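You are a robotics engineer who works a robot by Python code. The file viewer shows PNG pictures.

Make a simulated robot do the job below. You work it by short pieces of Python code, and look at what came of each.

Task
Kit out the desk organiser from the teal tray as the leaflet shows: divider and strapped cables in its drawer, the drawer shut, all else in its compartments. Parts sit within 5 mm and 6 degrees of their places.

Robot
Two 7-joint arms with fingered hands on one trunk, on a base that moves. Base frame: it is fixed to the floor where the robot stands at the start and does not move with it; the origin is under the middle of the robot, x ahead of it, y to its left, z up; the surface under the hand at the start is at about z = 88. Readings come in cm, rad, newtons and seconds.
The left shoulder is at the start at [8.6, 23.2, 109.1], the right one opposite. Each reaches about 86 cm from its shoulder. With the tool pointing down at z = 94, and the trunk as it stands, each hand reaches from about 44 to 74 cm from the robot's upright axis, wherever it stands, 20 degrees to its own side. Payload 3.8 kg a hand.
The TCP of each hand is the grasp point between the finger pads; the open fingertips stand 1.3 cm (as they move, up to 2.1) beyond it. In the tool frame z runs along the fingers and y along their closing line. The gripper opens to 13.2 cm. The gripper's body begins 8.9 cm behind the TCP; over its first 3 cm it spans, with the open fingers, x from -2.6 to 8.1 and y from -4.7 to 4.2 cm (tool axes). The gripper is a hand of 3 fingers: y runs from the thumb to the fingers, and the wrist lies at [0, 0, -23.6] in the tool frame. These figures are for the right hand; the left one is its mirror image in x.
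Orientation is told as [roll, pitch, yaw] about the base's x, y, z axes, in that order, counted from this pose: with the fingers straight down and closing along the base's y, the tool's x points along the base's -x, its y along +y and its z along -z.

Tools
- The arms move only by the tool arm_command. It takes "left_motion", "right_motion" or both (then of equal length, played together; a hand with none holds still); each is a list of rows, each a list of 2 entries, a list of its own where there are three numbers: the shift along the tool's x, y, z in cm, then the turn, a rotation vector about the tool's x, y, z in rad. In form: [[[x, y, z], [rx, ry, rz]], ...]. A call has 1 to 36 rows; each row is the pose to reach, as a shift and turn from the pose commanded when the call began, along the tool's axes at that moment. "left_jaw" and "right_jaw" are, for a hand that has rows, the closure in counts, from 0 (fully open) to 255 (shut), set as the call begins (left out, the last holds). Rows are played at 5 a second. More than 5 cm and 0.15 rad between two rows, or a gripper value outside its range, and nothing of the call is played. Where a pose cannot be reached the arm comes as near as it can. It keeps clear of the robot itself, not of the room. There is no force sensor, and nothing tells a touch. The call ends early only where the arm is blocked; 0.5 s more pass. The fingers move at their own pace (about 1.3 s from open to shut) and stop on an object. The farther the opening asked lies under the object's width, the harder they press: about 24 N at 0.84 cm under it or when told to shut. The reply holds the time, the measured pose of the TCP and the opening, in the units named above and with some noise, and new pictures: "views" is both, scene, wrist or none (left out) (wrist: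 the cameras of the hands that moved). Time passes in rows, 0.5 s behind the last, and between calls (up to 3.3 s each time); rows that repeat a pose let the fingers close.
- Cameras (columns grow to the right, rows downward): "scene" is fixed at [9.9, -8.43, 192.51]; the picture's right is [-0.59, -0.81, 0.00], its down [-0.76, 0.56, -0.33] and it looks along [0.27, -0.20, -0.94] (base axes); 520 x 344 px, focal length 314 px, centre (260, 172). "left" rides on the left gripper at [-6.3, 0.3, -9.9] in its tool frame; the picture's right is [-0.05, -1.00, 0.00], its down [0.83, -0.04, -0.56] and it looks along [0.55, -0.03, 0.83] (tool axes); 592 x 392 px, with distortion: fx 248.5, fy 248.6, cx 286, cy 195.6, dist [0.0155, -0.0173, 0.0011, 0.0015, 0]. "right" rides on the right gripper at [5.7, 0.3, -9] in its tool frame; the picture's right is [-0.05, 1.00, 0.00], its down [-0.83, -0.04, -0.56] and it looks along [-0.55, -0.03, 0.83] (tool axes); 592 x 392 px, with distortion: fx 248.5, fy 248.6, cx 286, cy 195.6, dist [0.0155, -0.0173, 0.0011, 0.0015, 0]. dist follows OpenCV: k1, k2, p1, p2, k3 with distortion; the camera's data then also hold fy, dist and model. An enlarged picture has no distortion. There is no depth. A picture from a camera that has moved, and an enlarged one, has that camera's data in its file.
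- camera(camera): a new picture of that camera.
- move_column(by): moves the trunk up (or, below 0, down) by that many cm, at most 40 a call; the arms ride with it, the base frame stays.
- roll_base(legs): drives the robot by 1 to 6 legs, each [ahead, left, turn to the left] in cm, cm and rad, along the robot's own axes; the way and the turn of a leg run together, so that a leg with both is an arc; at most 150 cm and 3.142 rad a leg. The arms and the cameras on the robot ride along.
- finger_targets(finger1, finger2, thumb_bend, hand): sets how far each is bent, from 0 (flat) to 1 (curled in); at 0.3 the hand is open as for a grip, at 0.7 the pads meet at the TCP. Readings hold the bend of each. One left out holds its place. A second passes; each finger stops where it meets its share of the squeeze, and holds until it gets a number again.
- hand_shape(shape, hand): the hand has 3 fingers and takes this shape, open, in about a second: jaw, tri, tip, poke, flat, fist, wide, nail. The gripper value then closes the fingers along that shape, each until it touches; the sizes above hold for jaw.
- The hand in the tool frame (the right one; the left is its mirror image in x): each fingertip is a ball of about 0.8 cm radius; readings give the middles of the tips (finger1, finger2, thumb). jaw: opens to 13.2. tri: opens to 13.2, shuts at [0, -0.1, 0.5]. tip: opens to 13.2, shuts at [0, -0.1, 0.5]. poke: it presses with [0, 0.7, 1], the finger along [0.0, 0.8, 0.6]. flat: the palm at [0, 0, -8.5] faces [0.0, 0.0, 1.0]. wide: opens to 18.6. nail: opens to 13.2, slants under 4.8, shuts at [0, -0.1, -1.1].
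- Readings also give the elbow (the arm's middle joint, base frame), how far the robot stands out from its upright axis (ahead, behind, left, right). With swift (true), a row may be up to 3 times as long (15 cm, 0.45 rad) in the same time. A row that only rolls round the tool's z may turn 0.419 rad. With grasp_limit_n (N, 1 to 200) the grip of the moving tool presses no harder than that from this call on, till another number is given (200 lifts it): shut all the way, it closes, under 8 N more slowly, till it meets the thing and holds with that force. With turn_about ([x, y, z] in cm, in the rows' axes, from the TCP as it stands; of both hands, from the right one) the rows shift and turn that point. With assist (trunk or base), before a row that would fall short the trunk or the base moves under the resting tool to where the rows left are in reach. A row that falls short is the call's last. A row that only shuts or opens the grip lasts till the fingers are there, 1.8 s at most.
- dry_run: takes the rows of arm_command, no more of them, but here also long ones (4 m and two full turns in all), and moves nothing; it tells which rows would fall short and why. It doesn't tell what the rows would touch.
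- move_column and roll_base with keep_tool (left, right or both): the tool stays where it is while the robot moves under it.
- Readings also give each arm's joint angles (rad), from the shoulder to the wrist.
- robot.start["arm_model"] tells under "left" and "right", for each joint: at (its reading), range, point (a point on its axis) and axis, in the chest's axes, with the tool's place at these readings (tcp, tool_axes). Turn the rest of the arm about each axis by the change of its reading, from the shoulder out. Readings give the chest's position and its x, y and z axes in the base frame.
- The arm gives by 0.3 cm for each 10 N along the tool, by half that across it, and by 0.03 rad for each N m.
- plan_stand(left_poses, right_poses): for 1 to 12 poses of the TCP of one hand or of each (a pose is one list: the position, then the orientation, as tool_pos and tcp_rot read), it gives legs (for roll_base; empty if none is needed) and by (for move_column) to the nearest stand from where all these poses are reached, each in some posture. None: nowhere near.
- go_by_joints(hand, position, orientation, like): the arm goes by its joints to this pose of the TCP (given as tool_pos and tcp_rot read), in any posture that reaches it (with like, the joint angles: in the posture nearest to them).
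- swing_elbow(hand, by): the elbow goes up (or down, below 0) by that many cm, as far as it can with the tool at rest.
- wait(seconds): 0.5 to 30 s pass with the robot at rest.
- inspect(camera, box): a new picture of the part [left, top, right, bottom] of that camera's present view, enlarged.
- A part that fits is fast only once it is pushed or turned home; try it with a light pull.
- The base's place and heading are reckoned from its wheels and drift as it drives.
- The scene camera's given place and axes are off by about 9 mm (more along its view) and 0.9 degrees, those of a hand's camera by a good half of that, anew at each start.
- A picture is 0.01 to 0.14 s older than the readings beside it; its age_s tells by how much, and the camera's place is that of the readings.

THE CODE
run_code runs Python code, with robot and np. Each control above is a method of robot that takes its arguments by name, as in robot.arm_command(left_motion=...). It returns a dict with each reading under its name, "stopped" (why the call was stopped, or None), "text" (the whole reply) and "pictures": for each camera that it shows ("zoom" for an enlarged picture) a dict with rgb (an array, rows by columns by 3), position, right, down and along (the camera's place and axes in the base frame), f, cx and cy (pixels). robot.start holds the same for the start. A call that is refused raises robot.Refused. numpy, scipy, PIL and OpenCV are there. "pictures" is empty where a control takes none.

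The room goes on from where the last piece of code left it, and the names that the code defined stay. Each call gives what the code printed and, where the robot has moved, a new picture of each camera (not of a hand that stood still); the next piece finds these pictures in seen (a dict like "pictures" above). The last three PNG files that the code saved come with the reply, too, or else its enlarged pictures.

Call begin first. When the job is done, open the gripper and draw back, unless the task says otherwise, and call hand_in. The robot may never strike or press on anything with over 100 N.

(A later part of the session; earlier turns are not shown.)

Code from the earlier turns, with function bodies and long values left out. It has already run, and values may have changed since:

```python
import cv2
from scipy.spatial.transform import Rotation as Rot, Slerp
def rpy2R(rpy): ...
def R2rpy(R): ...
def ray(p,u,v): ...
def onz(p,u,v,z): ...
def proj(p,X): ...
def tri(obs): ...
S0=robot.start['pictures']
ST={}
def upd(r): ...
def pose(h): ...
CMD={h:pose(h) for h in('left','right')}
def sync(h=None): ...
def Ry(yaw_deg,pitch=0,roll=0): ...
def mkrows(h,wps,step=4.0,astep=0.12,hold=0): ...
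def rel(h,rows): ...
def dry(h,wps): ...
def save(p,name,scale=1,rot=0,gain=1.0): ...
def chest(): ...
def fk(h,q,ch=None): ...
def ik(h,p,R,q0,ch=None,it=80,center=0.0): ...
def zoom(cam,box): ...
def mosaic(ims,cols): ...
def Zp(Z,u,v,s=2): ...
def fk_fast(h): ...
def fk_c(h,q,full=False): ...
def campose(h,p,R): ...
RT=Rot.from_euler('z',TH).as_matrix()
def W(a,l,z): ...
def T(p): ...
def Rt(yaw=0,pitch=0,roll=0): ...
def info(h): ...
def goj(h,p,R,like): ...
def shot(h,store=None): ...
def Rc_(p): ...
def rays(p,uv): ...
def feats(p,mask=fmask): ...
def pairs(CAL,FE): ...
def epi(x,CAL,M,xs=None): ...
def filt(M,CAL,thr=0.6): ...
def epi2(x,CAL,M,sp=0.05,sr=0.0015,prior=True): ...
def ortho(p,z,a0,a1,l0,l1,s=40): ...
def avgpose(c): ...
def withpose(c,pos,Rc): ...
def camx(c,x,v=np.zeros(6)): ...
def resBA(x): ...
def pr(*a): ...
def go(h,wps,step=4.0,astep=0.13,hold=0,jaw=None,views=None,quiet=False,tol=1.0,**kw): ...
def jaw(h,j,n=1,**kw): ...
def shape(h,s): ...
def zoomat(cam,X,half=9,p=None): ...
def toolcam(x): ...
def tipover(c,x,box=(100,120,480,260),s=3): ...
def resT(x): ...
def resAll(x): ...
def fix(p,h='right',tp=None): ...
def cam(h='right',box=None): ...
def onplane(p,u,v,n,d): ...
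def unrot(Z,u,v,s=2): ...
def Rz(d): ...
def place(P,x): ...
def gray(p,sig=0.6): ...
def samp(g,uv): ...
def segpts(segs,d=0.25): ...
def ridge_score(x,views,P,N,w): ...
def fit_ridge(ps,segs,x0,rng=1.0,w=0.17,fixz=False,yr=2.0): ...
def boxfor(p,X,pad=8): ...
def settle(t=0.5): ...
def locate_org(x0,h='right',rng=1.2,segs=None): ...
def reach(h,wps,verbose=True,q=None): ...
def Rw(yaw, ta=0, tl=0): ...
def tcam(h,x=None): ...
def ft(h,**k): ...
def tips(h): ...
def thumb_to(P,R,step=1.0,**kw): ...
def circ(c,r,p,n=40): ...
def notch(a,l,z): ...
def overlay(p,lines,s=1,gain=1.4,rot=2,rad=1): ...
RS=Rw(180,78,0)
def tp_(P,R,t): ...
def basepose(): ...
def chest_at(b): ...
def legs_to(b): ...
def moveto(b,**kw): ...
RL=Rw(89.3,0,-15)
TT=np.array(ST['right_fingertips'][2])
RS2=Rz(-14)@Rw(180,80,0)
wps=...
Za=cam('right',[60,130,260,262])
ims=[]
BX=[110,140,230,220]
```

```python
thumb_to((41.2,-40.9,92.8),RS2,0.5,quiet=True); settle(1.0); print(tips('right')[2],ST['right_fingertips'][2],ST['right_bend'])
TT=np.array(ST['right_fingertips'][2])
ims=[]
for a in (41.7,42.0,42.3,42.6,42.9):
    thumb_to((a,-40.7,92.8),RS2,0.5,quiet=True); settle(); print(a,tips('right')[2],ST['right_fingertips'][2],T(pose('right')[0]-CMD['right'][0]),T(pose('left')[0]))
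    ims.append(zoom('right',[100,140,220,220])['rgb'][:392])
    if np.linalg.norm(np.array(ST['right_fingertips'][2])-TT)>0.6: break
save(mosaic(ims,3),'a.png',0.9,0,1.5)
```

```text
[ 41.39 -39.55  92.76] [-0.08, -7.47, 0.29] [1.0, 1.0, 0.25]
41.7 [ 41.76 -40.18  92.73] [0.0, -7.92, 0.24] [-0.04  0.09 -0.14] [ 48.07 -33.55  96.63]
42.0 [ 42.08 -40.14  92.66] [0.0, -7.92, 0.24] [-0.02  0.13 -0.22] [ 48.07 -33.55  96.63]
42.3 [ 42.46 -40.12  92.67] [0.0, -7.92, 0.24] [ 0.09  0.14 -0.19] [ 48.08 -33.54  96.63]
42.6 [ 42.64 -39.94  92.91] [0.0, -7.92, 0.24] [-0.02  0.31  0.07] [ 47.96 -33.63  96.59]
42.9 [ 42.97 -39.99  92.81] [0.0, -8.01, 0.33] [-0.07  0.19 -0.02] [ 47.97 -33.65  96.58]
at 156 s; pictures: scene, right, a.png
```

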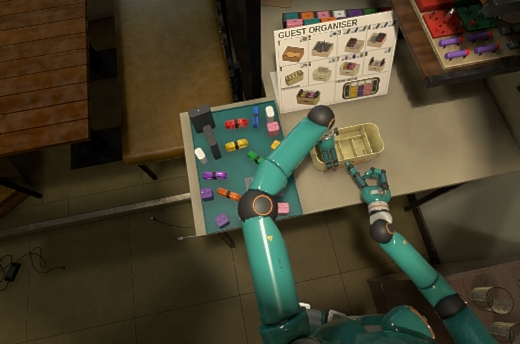

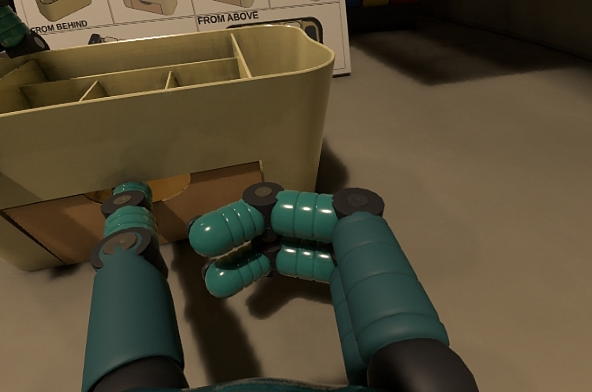

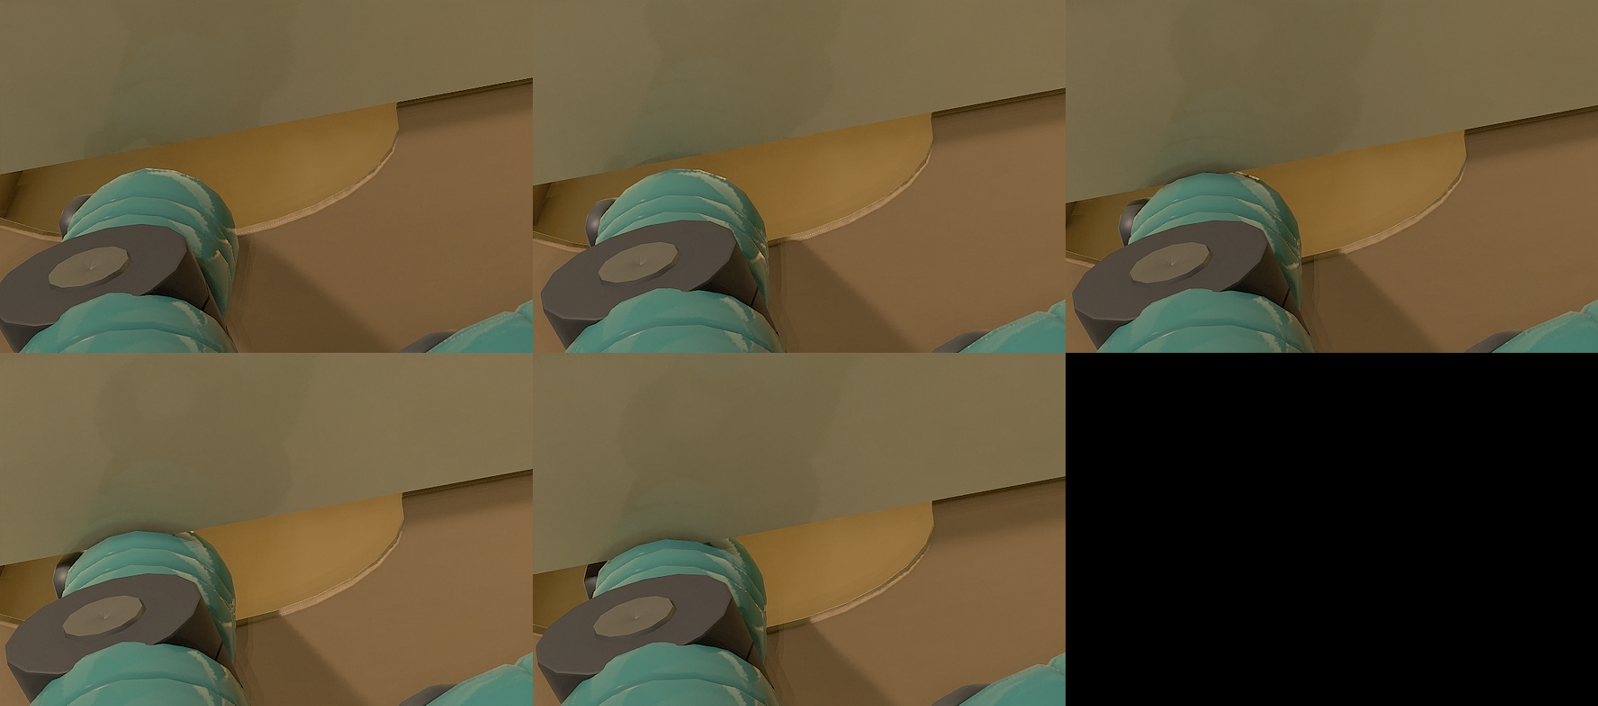

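```python
ft('right',thumb_bend=0.27)
go('right',[(None,None)],grasp_limit_n=8); settle(); print(tips('right')[2],ST['right_fingertips'][2])
ims=[zoom('right',[60,100,300,260])['rgb'][:392]]
def nudge(h,da=0,dl=0,dz=0,step=0.5,**kw):
    p,R=CMD[h]; return go(h,[(p+W(da,dl,dz),R)],step=step,**kw)
nudge('right',0.2,-0.2,0); settle(); print(tips('right')[2],T(pose('left')[0])); ims.append(zoom('right',[60,100,300,260])['rgb'][:392])
nudge('right',0,0,-0.55); settle(); print(tips('right')[2],T(pose('left')[0])); ims.append(zoom('right',[60,100,300,260])['rgb'][:392])
nudge('right',-1.2,0,0,step=0.3); settle(); print(tips('right')[2],T(pose('left')[0])); ims.append(zoom('right',[60,100,300,260])['rgb'][:392])
save(mosaic(ims,2),'a.png',1,0,1.5)
```

```text
[[1.19, -2.17, -4.45], [-1.23, -2.25, -4.41], [0.0, -8.01, 0.33]] [1.0, 1.0, 0.16]
right T [ 40.76 -47.69  92.91] rpyT [  2.23  80.1  168.3 ] err [-0.07  0.19 -0.02] w 6.05
[ 43.   -39.99  92.8 ] [0.0, -8.01, 0.33]
right T [ 41.01 -47.92  92.83] rpyT [  1.72  80.16 168.01] err [-0.02  0.17 -0.1 ] w 6.05
[ 43.22 -40.24  92.74] [ 47.97 -33.67  96.56]
right T [ 41.04 -47.86  92.56] rpyT [ -2.64  80.39 163.37] err [0.01 0.22 0.18] w 6.05
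[ 43.31 -40.18  92.59] [ 47.94 -33.66  96.56]
right T [ 39.82 -48.04  92.46] rpyT [  0.57  80.04 166.46] err [-0.01  0.04  0.08] w 6.02
[ 42.09 -40.36  92.38] [ 48.04 -33.62  96.86]
at 162 s; pictures: scene, right, a.png
```

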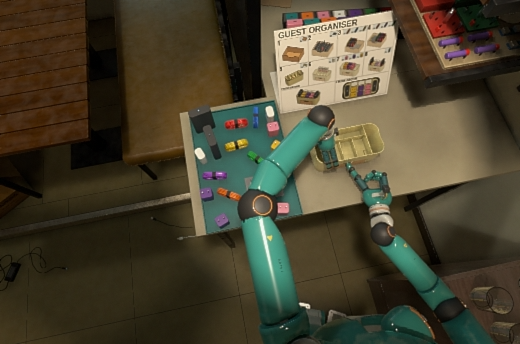

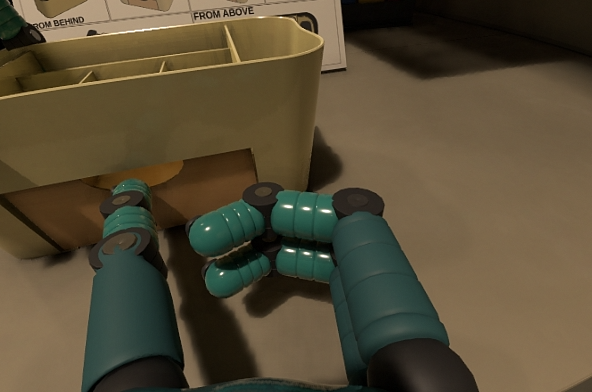

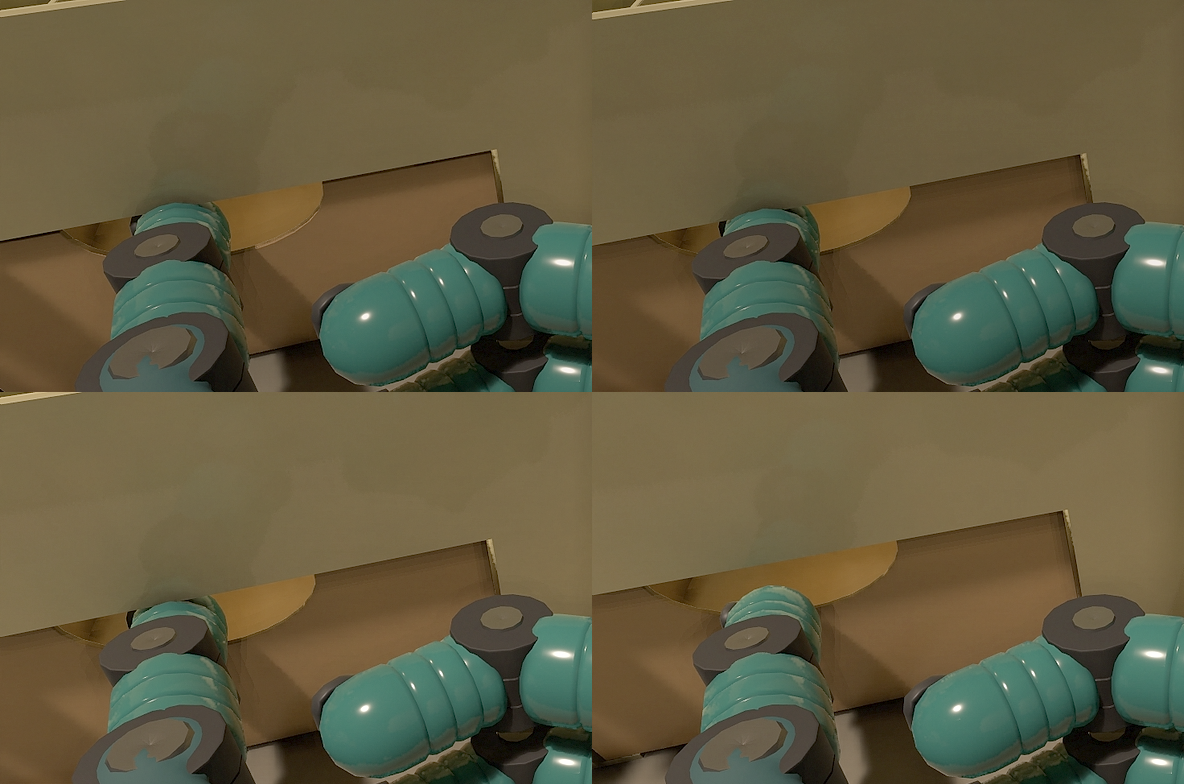

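```python
nudge('right',-0.8,0,0.2)
jaw('left',100,4,grasp_limit_n=24); nudge('left',0,0,-0.2)
TT=np.array(ST['right_fingertips'][2])
ims=[]
for a in (42.0,42.5,42.9,43.3,43.7,44.1):
    thumb_to((a,-40.45,93.12),RS2,0.4,quiet=True); settle(); print(a,tips('right')[2],ST['right_fingertips'][2],T(pose('right')[0]-CMD['right'][0]),np.degrees(Rot.from_matrix(RS2.T@pose('right')[1]).as_rotvec()),T(pose('left')[0]))
    ims.append(zoom('right',[40,100,300,272])['rgb'][:392])
    if np.linalg.norm(np.array(ST['right_fingertips'][2])-TT)>0.6 or a-tips('right')[2][0]>0.45: break
save(mosaic(ims,3),'a.png',0.9,0,1.5)
```

```text
right T [ 39.11 -48.13  92.59] rpyT [  0.63  80.16 166.52] err [ 0.09 -0.05  0.01] w 6.02
left T [ 48.05 -33.61  96.86] rpyT [ 0.06 15.18 89.4 ] err [-0.1  -0.01  0.06] w 10.4
left T [ 48.08 -33.62  96.82] rpyT [ 0.17 15.18 89.52] err [-0.07 -0.02  0.22] w 10.39
42.0 [ 42.03 -40.34  93.11] [0.0, -8.01, 0.33] [0.01 0.11 0.  ] [-0.17  0.16 -0.08] [ 48.08 -33.62  96.82]
42.5 [ 42.41 -40.36  93.1 ] [0.0, -8.01, 0.33] [-0.05  0.08  0.  ] [ 0.27  0.1  -0.24] [ 48.17 -33.69  96.56]
42.9 [ 42.78 -40.32  92.8 ] [0.0, -8.01, 0.33] [-0.09  0.12 -0.25] [ 0.13 -0.   -0.52] [ 48.21 -33.67  96.57]
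43.3 [ 43.26 -40.24  92.79] [0.0, -8.01, 0.33] [-0.01  0.2  -0.23] [ 0.05  0.07 -0.75] [ 48.26 -33.71  96.6 ]
43.7 [ 43.54 -40.29  92.83] [0.0, -8.01, 0.33] [-0.11  0.15 -0.2 ] [ 0.23  0.12 -0.71] [ 48.28 -33.71  96.6 ]
44.1 [ 43.96 -40.32  92.75] [0.0, -8.01, 0.33] [-0.09  0.11 -0.28] [ 0.28 -0.05 -0.75] [ 48.33 -33.72  96.62]
at 171 s; pictures: scene, right, a.png
```

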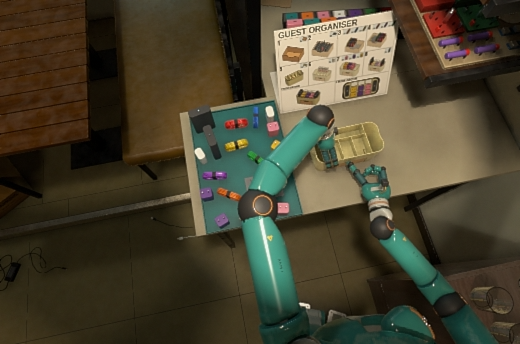

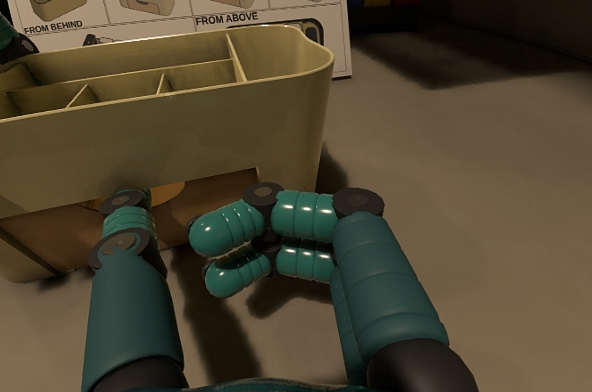

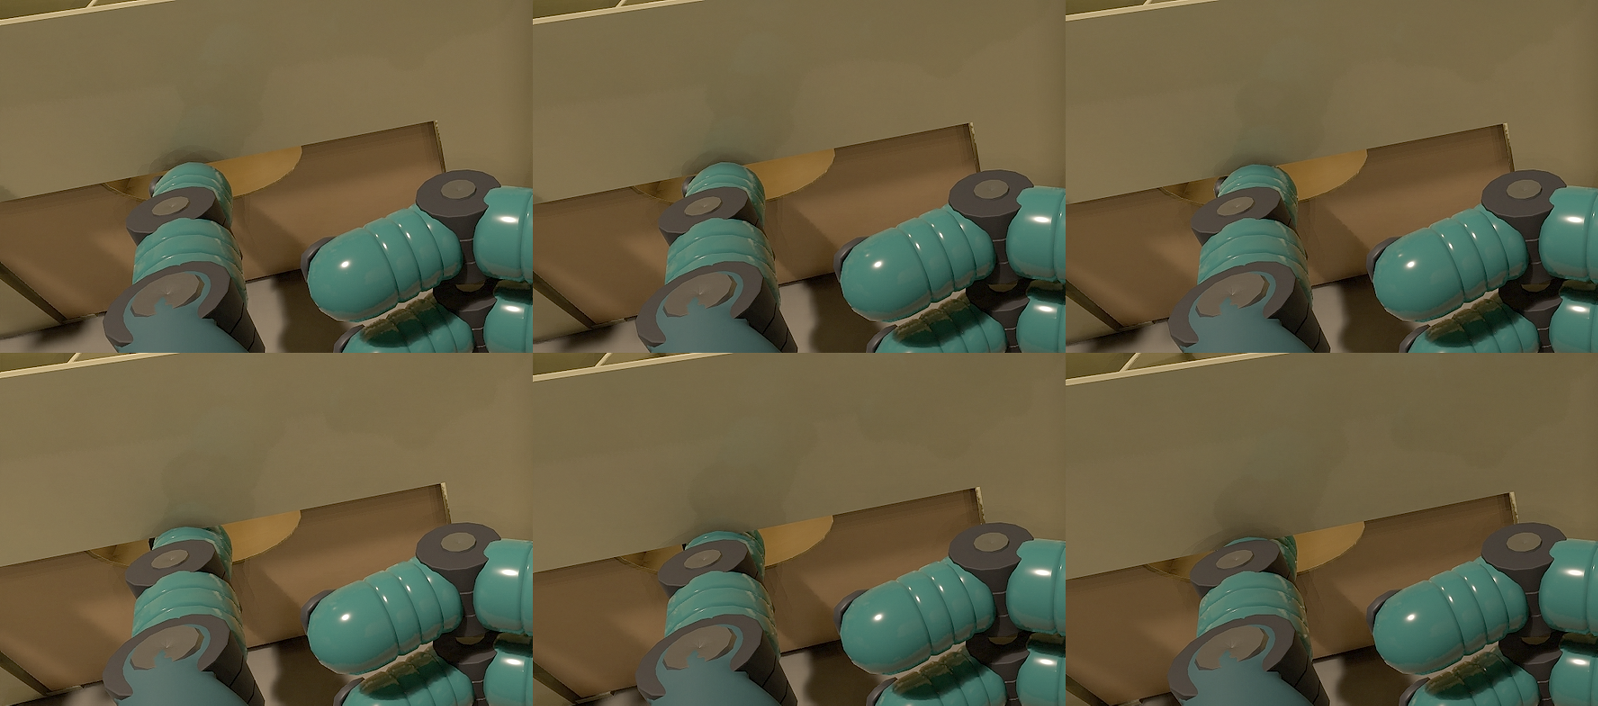

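```python
ims=[]
def rep(): 
    settle(); print(tips('right')[2],T(pose('right')[0]-CMD['right'][0]),np.degrees(Rot.from_matrix(RS2.T@pose('right')[1]).as_rotvec()),T(pose('left')[0])); ims.append(zoom('right',[0,90,330,308])['rgb'][:392])
nudge('right',0,0,-0.9,quiet=True); rep()
nudge('right',-0.8,0,0,step=0.2,quiet=True); rep()
nudge('right',-1.2,0,0,step=0.3,quiet=True); rep()
save(mosaic(ims,3),'a.png',0.9,0,1.5)
```

```text
[ 43.97 -40.22  92.6 ] [-0.09  0.22  0.27] [0.41 0.47 0.69] [ 48.29 -33.72  96.6 ]
[ 43.41 -40.29  92.65] [0.07 0.17 0.34] [-0.16  0.35  0.68] [ 48.06 -33.62  96.43]
[ 42.05 -40.28  92.3 ] [-0.04  0.17  0.09] [ 0.05  0.21 -0.09] [ 48.06 -33.63  96.43]
at 176 s; pictures: scene, right, a.png
```

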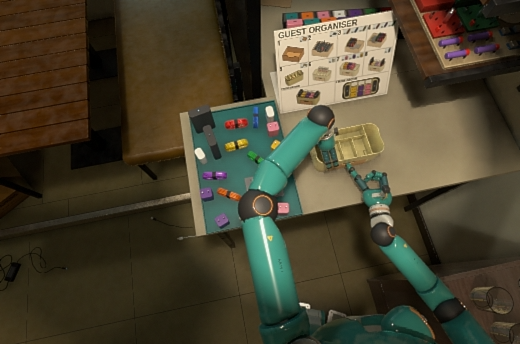

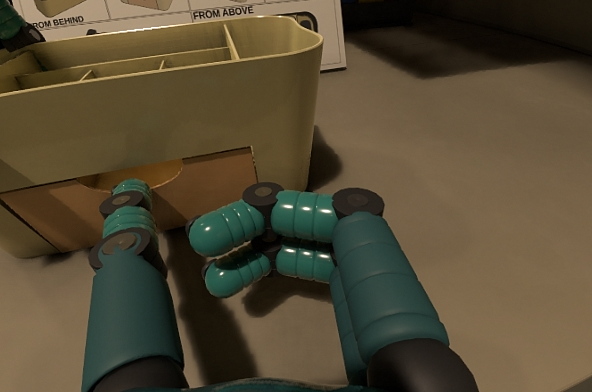

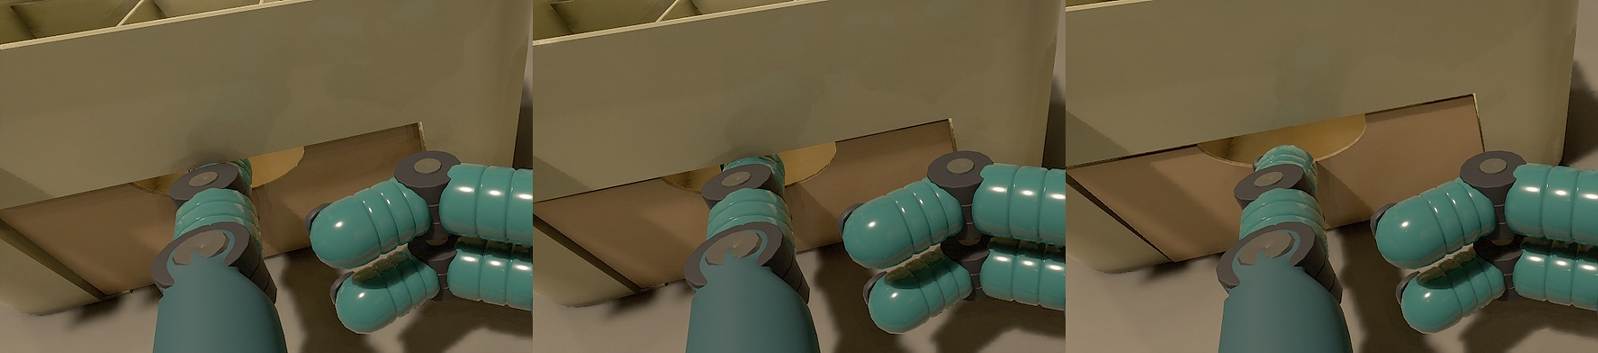

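```python
nudge('right',-4,0,0.5,step=1.5,quiet=True); settle()
ims=[zoom('right',[30,70,350,282])['rgb'][:392]]
nudge('left',0,0,1.2,step=0.3); settle()
ims.append(zoom('right',[30,70,350,282])['rgb'][:392])
save(mosaic(ims,2),'a.png',1.4,0,1.5)
```

```text
left T [ 48.13 -33.69  97.72] rpyT [ 0.06 15.18 89.34] err [-0.02 -0.09 -0.08] w 10.42
at 179 s; pictures: scene, right, left, a.png
```

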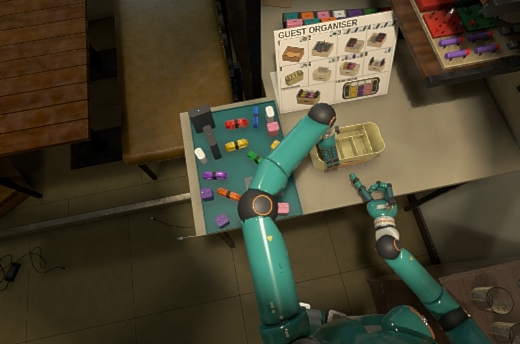

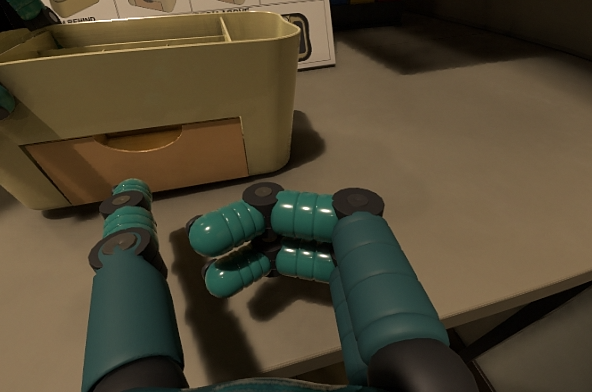

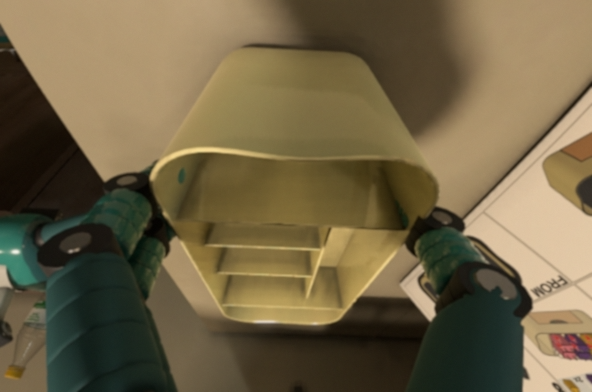

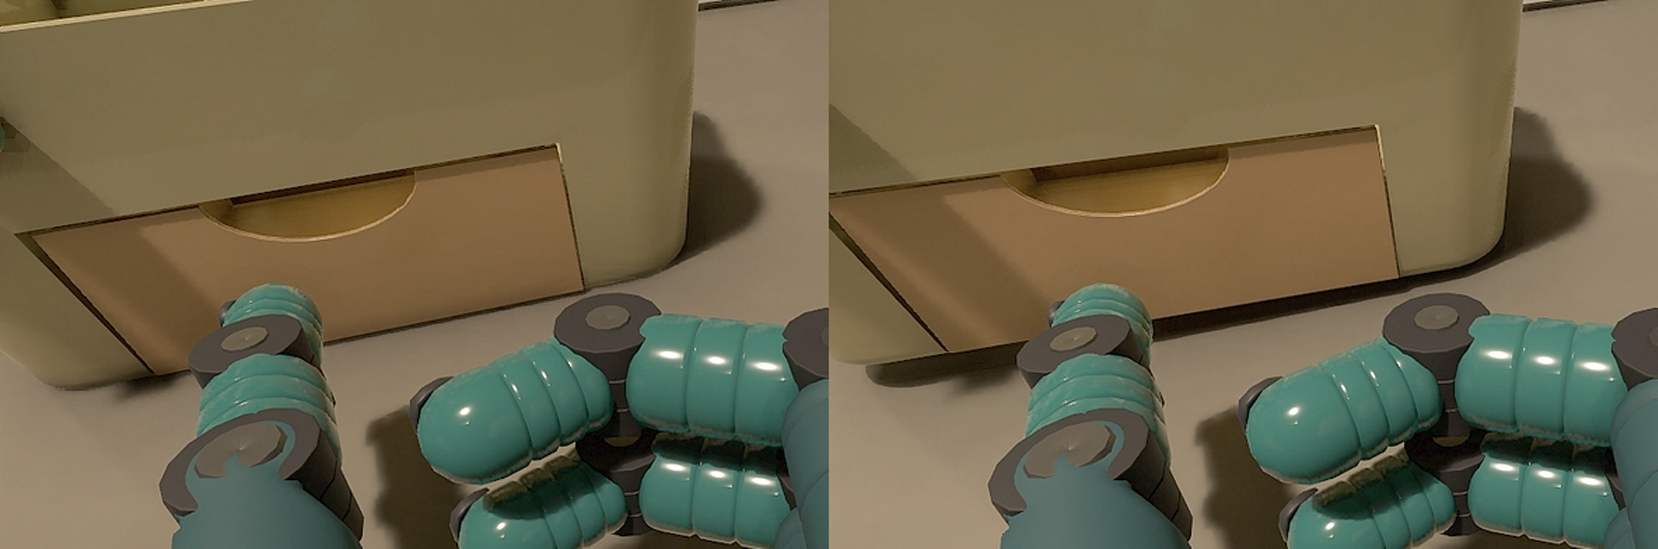

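```python
Za=cam('right',[30,70,350,282])
for n,(u,v) in dict(nb=(1120,215),nt=(1113,161),nl=(1001,174),nr=(1229,145),TR=(1378,125),BR=(1399,277),BL=(946,351)).items():
    print(n,onplane(Za,(u-829)/1.4,v/1.4,(1,0,0),42.7))
print(tips('right'),tips('left'))
save(np.zeros((8,8,3),np.uint8),'a.png')
```

```text
nb [ 42.7  -39.79  92.78]
nt [ 42.7  -40.26  94.27]
nl [ 42.7  -37.77  94.39]
nr [ 42.7  -43.04  94.2 ]
TR [ 42.7  -46.85  94.09]
BR [ 42.7  -46.64  88.93]
BL [ 42.7  -33.71  89.52]
[[ 32.35 -44.82  94.91]
 [ 32.01 -44.66  92.52]
 [ 38.14 -40.26  92.91]] [[ 42.22 -32.43  97.  ]
 [ 42.15 -34.74  97.6 ]
 [ 54.27 -33.71  97.38]]
at 179 s; pictures: a.png
```

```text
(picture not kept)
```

```python
ims=[]
thumb_to((41.5,-40.55,93.65),RS2,1.5,quiet=True); rep()
thumb_to((43.8,-40.55,93.65),RS2,0.25,quiet=True); rep()
nudge('right',0,0,-0.9,quiet=True); rep()
nudge('right',-0.6,0,-0.1,step=0.2,quiet=True); rep()
nudge('right',-0.6,0,0,step=0.2,quiet=True); rep()
save(mosaic(ims,3),'a.png',0.9,0,1.5)
```

```text
[ 41.58 -40.44  93.6 ] [ 0.08  0.11 -0.04] [-0.    0.16 -0.09] [ 48.08 -33.57  97.79]
[ 43.7  -40.41  93.71] [-0.05  0.12  0.09] [ 0.33  0.1  -0.27] [ 48.18 -33.59  97.75]
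[ 43.96 -40.32  92.95] [0.21 0.21 0.09] [0.52 0.12 0.65] [ 48.23 -33.56  97.41]
[ 43.42 -40.42  92.97] [0.2  0.14 0.19] [0.03 0.2  0.92] [ 48.05 -33.59  97.6 ]
[ 42.94 -40.54  93.05] [0.31 0.02 0.29] [-0.04  0.25  0.81] [ 48.24 -33.61  97.52]
at 188 s; pictures: scene, right, a.png
```

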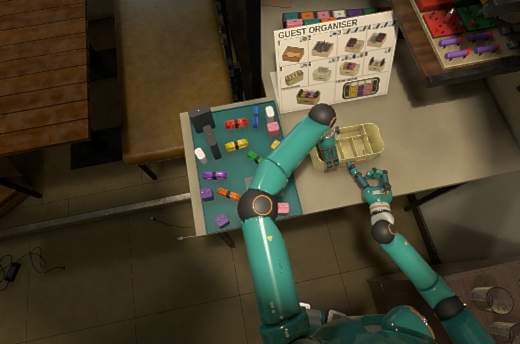

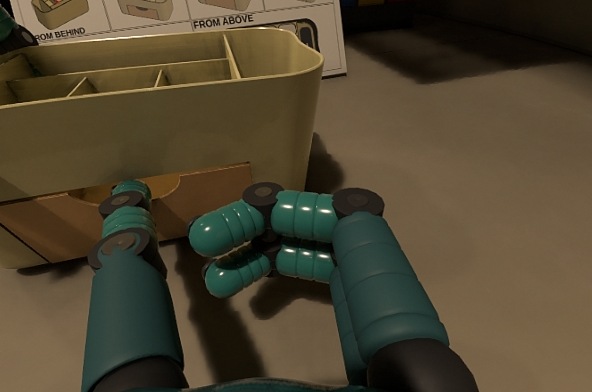

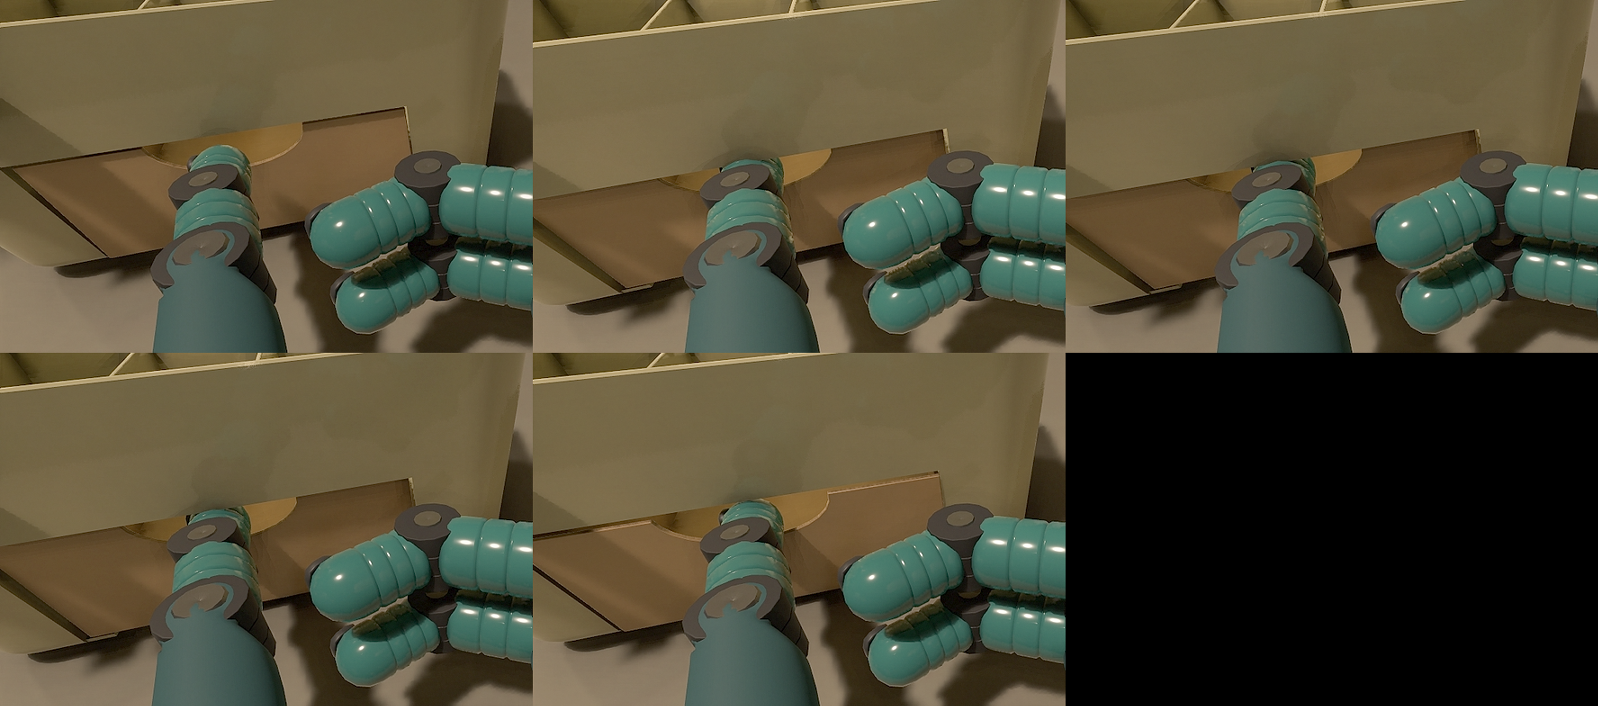

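```python
ims=[]
for i in range(3):
    nudge('right',-0.7,0,0,step=0.2,quiet=True); rep()
save(mosaic(ims,3),'a.png',0.9,0,1.5)
```

```text
[ 41.93 -40.47  92.63] [ 0.02  0.09 -0.02] [-0.05 -0.07 -0.02] [ 47.92 -33.68  97.64]
[ 41.19 -40.47  92.56] [-0.02  0.08 -0.09] [-0.05 -0.07 -0.02] [ 47.92 -33.69  97.61]
[ 40.58 -40.38  92.73] [0.08 0.18 0.08] [-0.05 -0.07 -0.02] [ 47.92 -33.68  97.61]
at 192 s; pictures: scene, right, a.png
```

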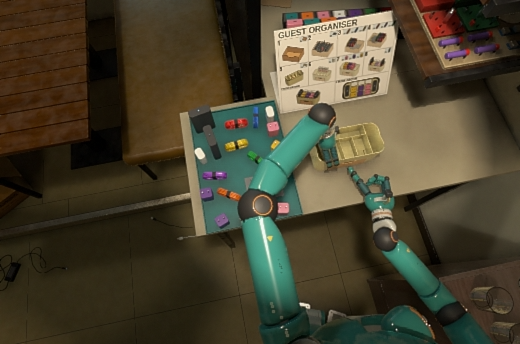

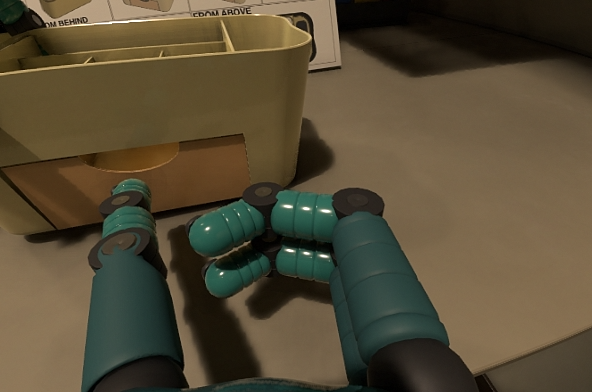

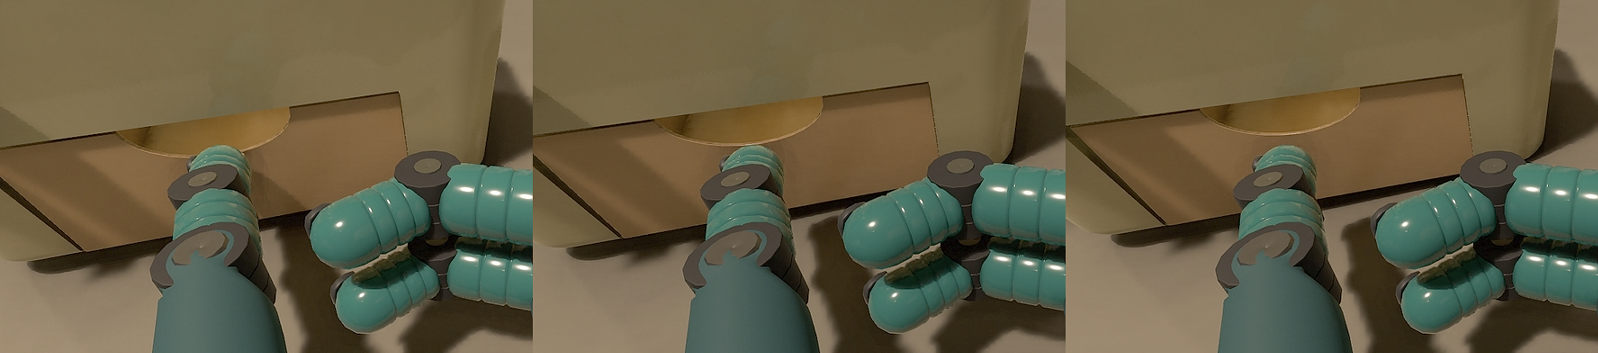

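```python
nudge('right',-5,1.5,-0.8,step=1.5,quiet=True); settle()
p=cam()
ims=[]
for X in [(42.7,-33.7,89.6),(42.7,-46.7,89),(42.7,-33.7,94.3),(42.7,-46.8,94)]:
    u,v=proj(p,W(*X))[0]; ims.append(zoom('right',[max(0,u-45),v-30,max(0,u-45)+90,v+30])['rgb'][:392])
save(mosaic(ims,2),'a.png',1,0,1.7)
```

```text
at 194 s; pictures: scene, right, a.png
```

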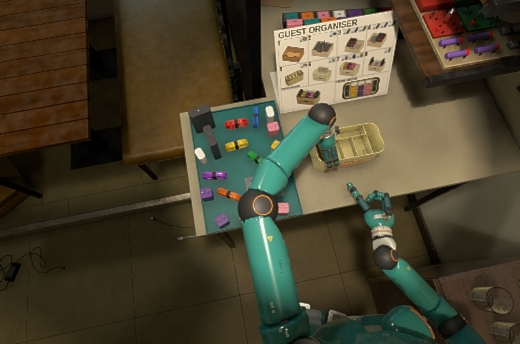

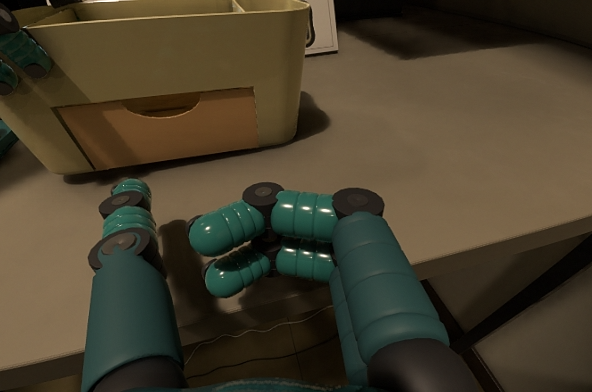

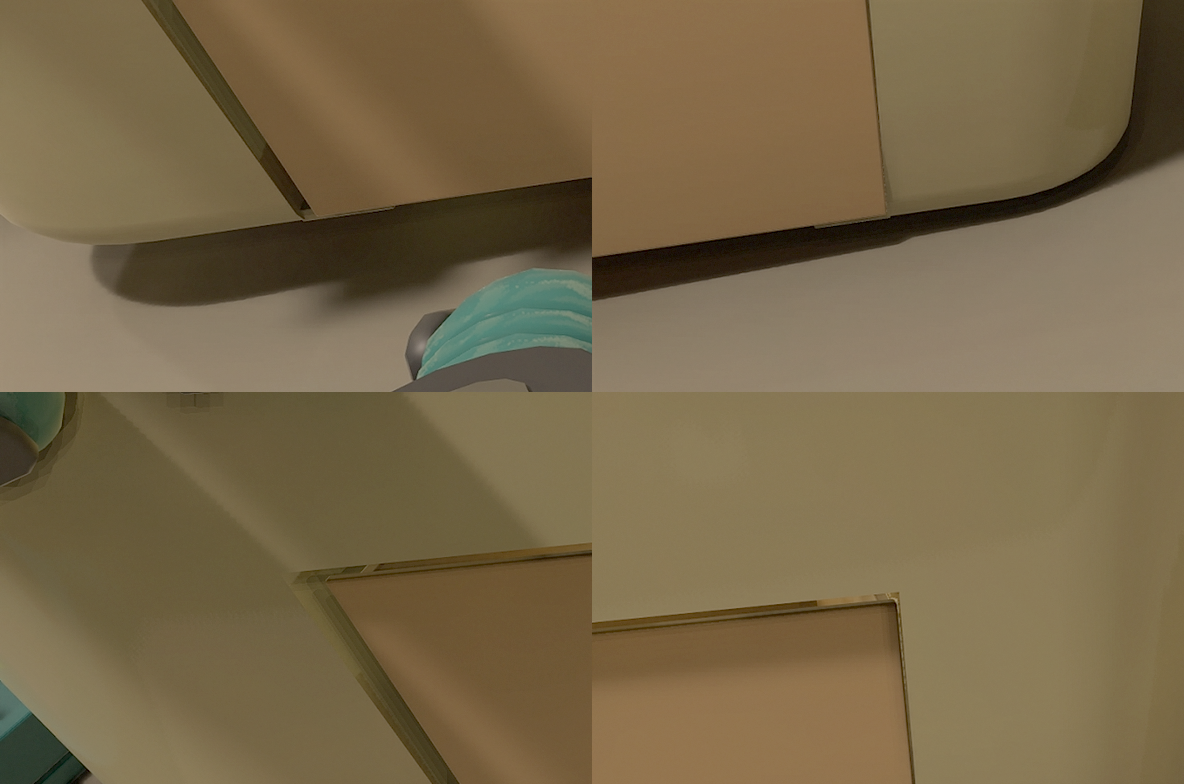

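```python
go('right',[(W(29,-58,97),Rz(30)@Rw(180,80,0))]); info('right')
PL0,RL0=CMD['left']
def tilt_wps(angs,lift,P0,R0_,edge=(42.9,-40,89.4)):
    E=W(*edge); out=[]
    for t in angs:
        D=RT@Rot.from_rotvec([0,-np.radians(t),0]).as_matrix()@RT.T
        out.append((E+D@(P0-E)+[0,0,lift],D@R0_))
    return out
wps=tilt_wps([0,10,20,30,40],0.9,PL0,RL0); dry('left',wps)
go('left',wps,step=1.5,astep=0.07); settle()
save(cam(),'a.png',1.5,0,1.4)
```

```text
NOTE ['stopped in row 4 (right hand): the arm was blocked; the commanded pose is now the measured one']
STOPPED stopped in row 4 (right hand): the arm was blocked; the commanded pose is now the measured one [ 2.62  6.97 -3.  ] [  0.06  -0.05 -25.67]
right T [ 31.62 -51.03  94.  ] rpyT [  -0.4    80.04 -176.06] w 6.03 q [0.644, 0.548, -0.759, 1.963, -0.201, -0.705, 2.482] elb [-16.44 -68.65  92.67]
Traceback (most recent call last):
  File "code55", line 2, in <module>
    go('right',[(W(29,-58,97),Rz(30)@Rw(180,80,0))]); info('right')
    ~~^^^^^^^^^^^^^^^^^^^^^^^^^^^^^^^^^^^^^^^^^^^^^^
RuntimeError: move not finished
at 195 s; pictures: scene, right
```

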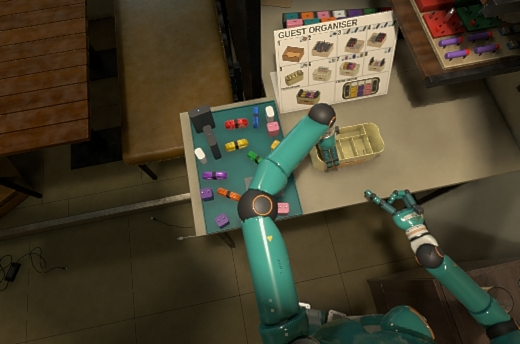

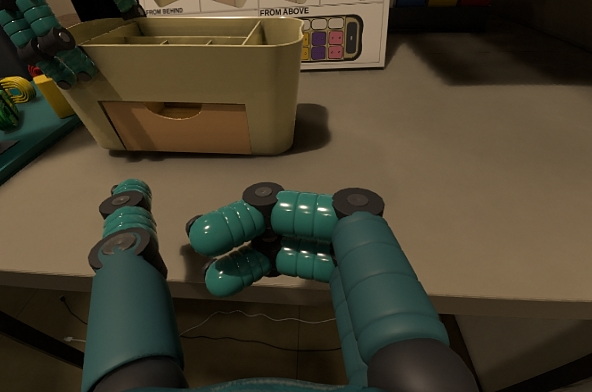

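```python
z1=zoom('scene',[400,255,520,344])['rgb']
wps=[(W(34,-47,95),Rz(-8)@Rw(180,80,0)),(W(35,-47,101),Rz(-8)@Rw(180,75,0))]
go('right',wps,step=1.5,astep=0.05); info('right')
z2=zoom('scene',[400,255,520,344])['rgb']
z0=cv2.resize(S0['scene']['rgb'][255:344,400:520],(z1.shape[1],z1.shape[0]),interpolation=cv2.INTER_CUBIC)
s2=robot.camera(camera='scene')['pictures']['scene']; z3=cv2.resize(s2['rgb'][255:344,400:520],(z1.shape[1],z1.shape[0]),interpolation=cv2.INTER_CUBIC)
save(mosaic([z0,z3,z1,z2],2),'a.png',1,0,1.7)
```

```text
right T [ 35.05 -46.9  101.18] rpyT [ -0.57  74.94 171.91] err [0.05 0.1  0.18] w 6.03
right T [ 35.05 -46.9  101.18] rpyT [ -0.57  74.94 171.91] w 6.03 q [0.817, 0.225, -0.689, 1.948, -0.241, -1.21, 2.342] elb [ -7.65 -60.61  92.41]
at 198 s; pictures: scene, right, a.png
```

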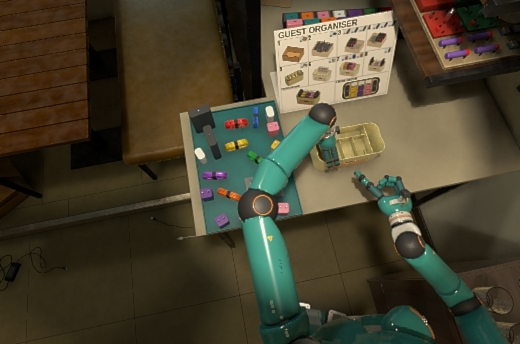

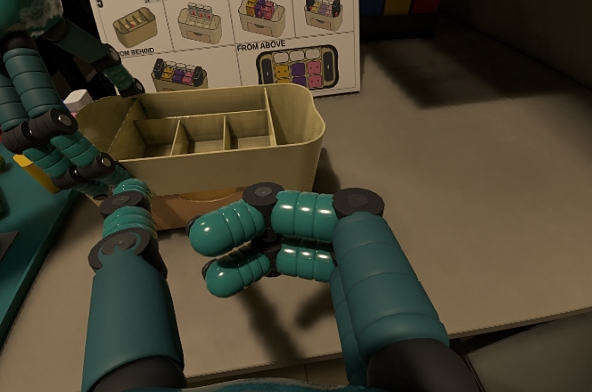

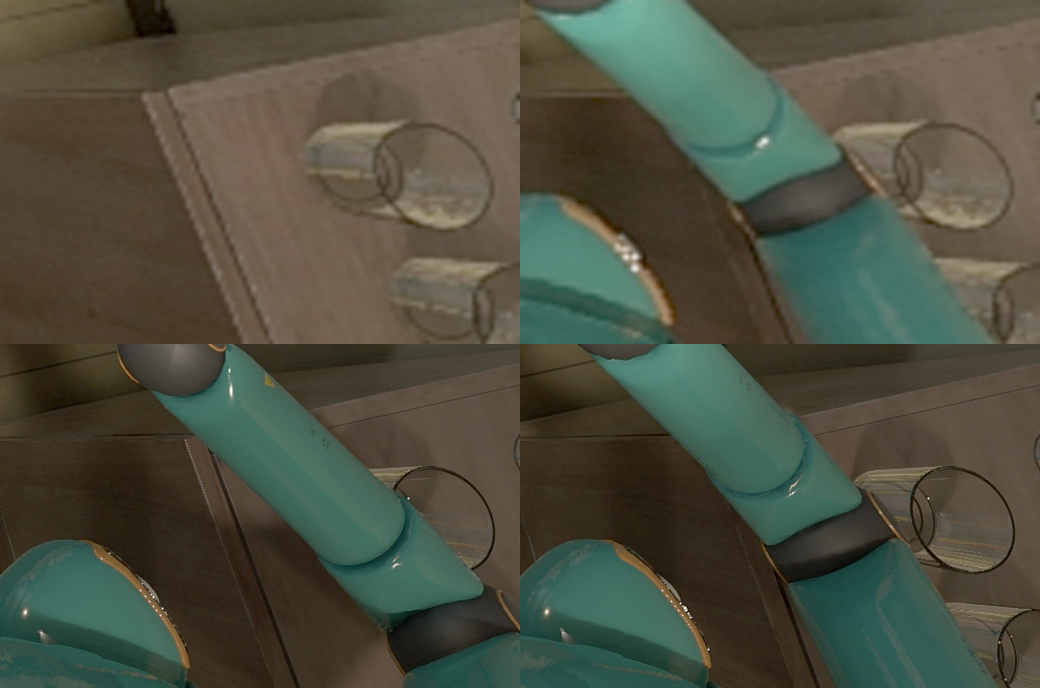

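```python
for z in (82,86): print(T(onz(s2,476,295,z)),T(onz(s2,499,298,z+11)),T(onz(s2,440,278,z)))
go('right',[(W(37,-47,110),Rz(-8)@Rw(180,68,0))],step=2.5); info('right')
go('right',[(W(38,-48,117),Rz(-8)@Rw(180,58,0))],step=2.5); info('right')
save(np.zeros((8,8,3),np.uint8),'a.png')
```

```text
[ -5.18 -72.09  82.  ] [ -5.51 -71.55  93.  ] [  2.1  -62.52  82.  ]
[ -4.54 -69.6   86.  ] [ -4.78 -68.81  97.  ] [  2.48 -60.39  86.  ]
right T [ 36.84 -46.91 110.25] rpyT [ -0.57  68.12 171.79] err [-0.16  0.09  0.25] w 6.03
right T [ 36.84 -46.91 110.25] rpyT [ -0.57  68.12 171.79] w 6.03 q [1.091, 0.169, -0.534, 1.904, 0.012, -1.501, 2.22] elb [ -0.85 -59.64  99.21]
right T [ 37.92 -47.87 117.31] rpyT [ -0.74  58.33 171.62] err [-0.08  0.13  0.31] w 6.03
right T [ 37.92 -47.87 117.31] rpyT [ -0.74  58.33 171.62] w 6.03 q [1.353, 0.143, -0.365, 1.735, 0.227, -1.731, 2.133] elb [  4.04 -58.57 106.93]
at 200 s; pictures: scene, right, a.png
```

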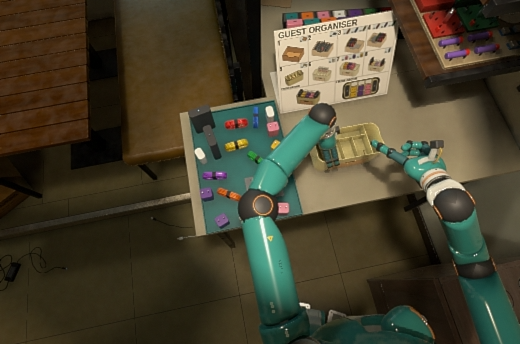

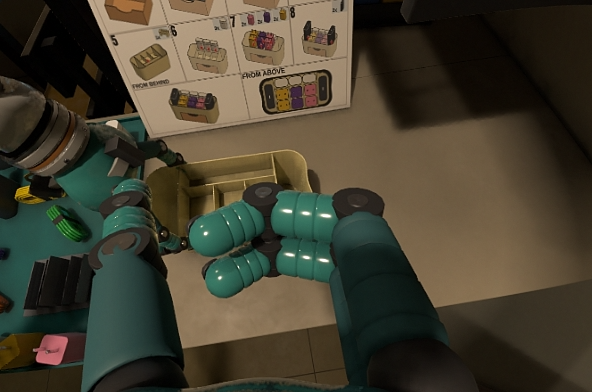

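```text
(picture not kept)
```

```python
PL0,RL0=CMD['left']
def tilt_wps(angs,lift,P0,R0_,edge=(42.9,-40,89.4)):
    E=W(*edge); out=[]
    for t in angs:
        D=RT@Rot.from_rotvec([0,-np.radians(t),0]).as_matrix()@RT.T
        out.append((E+D@(P0-E)+[0,0,lift],D@R0_))
    return out
wps=tilt_wps([0,10,20,30,40],0.9,PL0,RL0); reach('left',wps)
go('left',wps,step=1.5,astep=0.07); settle(); info('left')
save(zoomat('scene',W(42,-40,92),10),'a.png',1.5,0,1.4)
```

```text
reach True margin 0.47 j4min 1.05 [ 1.61  1.17 -1.39  2.04 -2.26  1.23  1.74] elb [ 26.16   2.02 122.47]
left T [ 41.29 -33.52 100.11] rpyT [-41.02  11.    79.6 ] err [-0.23  0.08  0.  ] w 10.35
left T [ 41.32 -33.53 100.16] rpyT [-41.02  11.    79.6 ] w 10.35 q [1.874, 1.176, -1.726, 2.046, -2.215, 1.077, 1.868] elb [ 25.57   0.4  128.07]
at 204 s; pictures: scene, left, a.png
```

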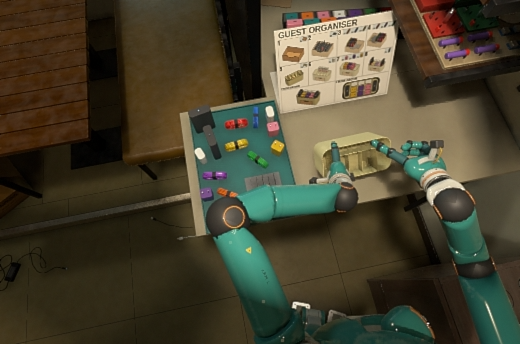

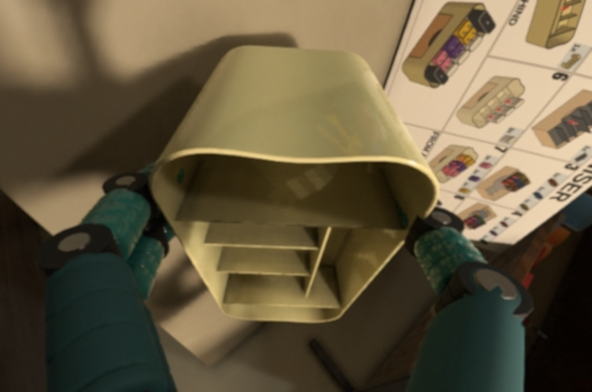

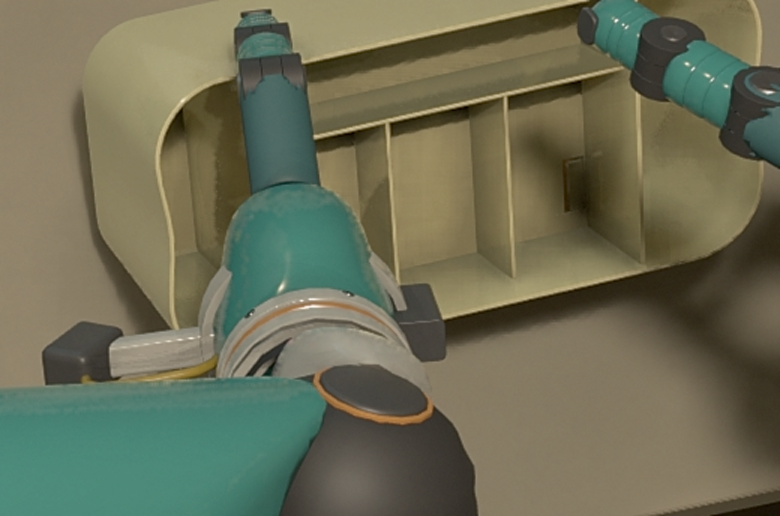

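```python
go('left',tilt_wps([52],1.1,PL0,RL0),step=1.5,astep=0.07); settle(1.0)
go('left',tilt_wps([40,30,20,10],1.1,PL0,RL0),step=1.5,astep=0.07); settle()
save(zoomat('scene',W(42,-40,92),10),'a.png',1.5,0,1.4)
```

```text
left T [ 39.36 -33.7   99.76] rpyT [-52.71   8.88  77.54] err [-0.15 -0.1  -0.05] w 10.35
left T [ 46.44 -33.69  99.7 ] rpyT [-10.37  14.67  86.48] err [-0.17 -0.09  0.02] w 10.34
at 210 s; pictures: scene, left, a.png
```

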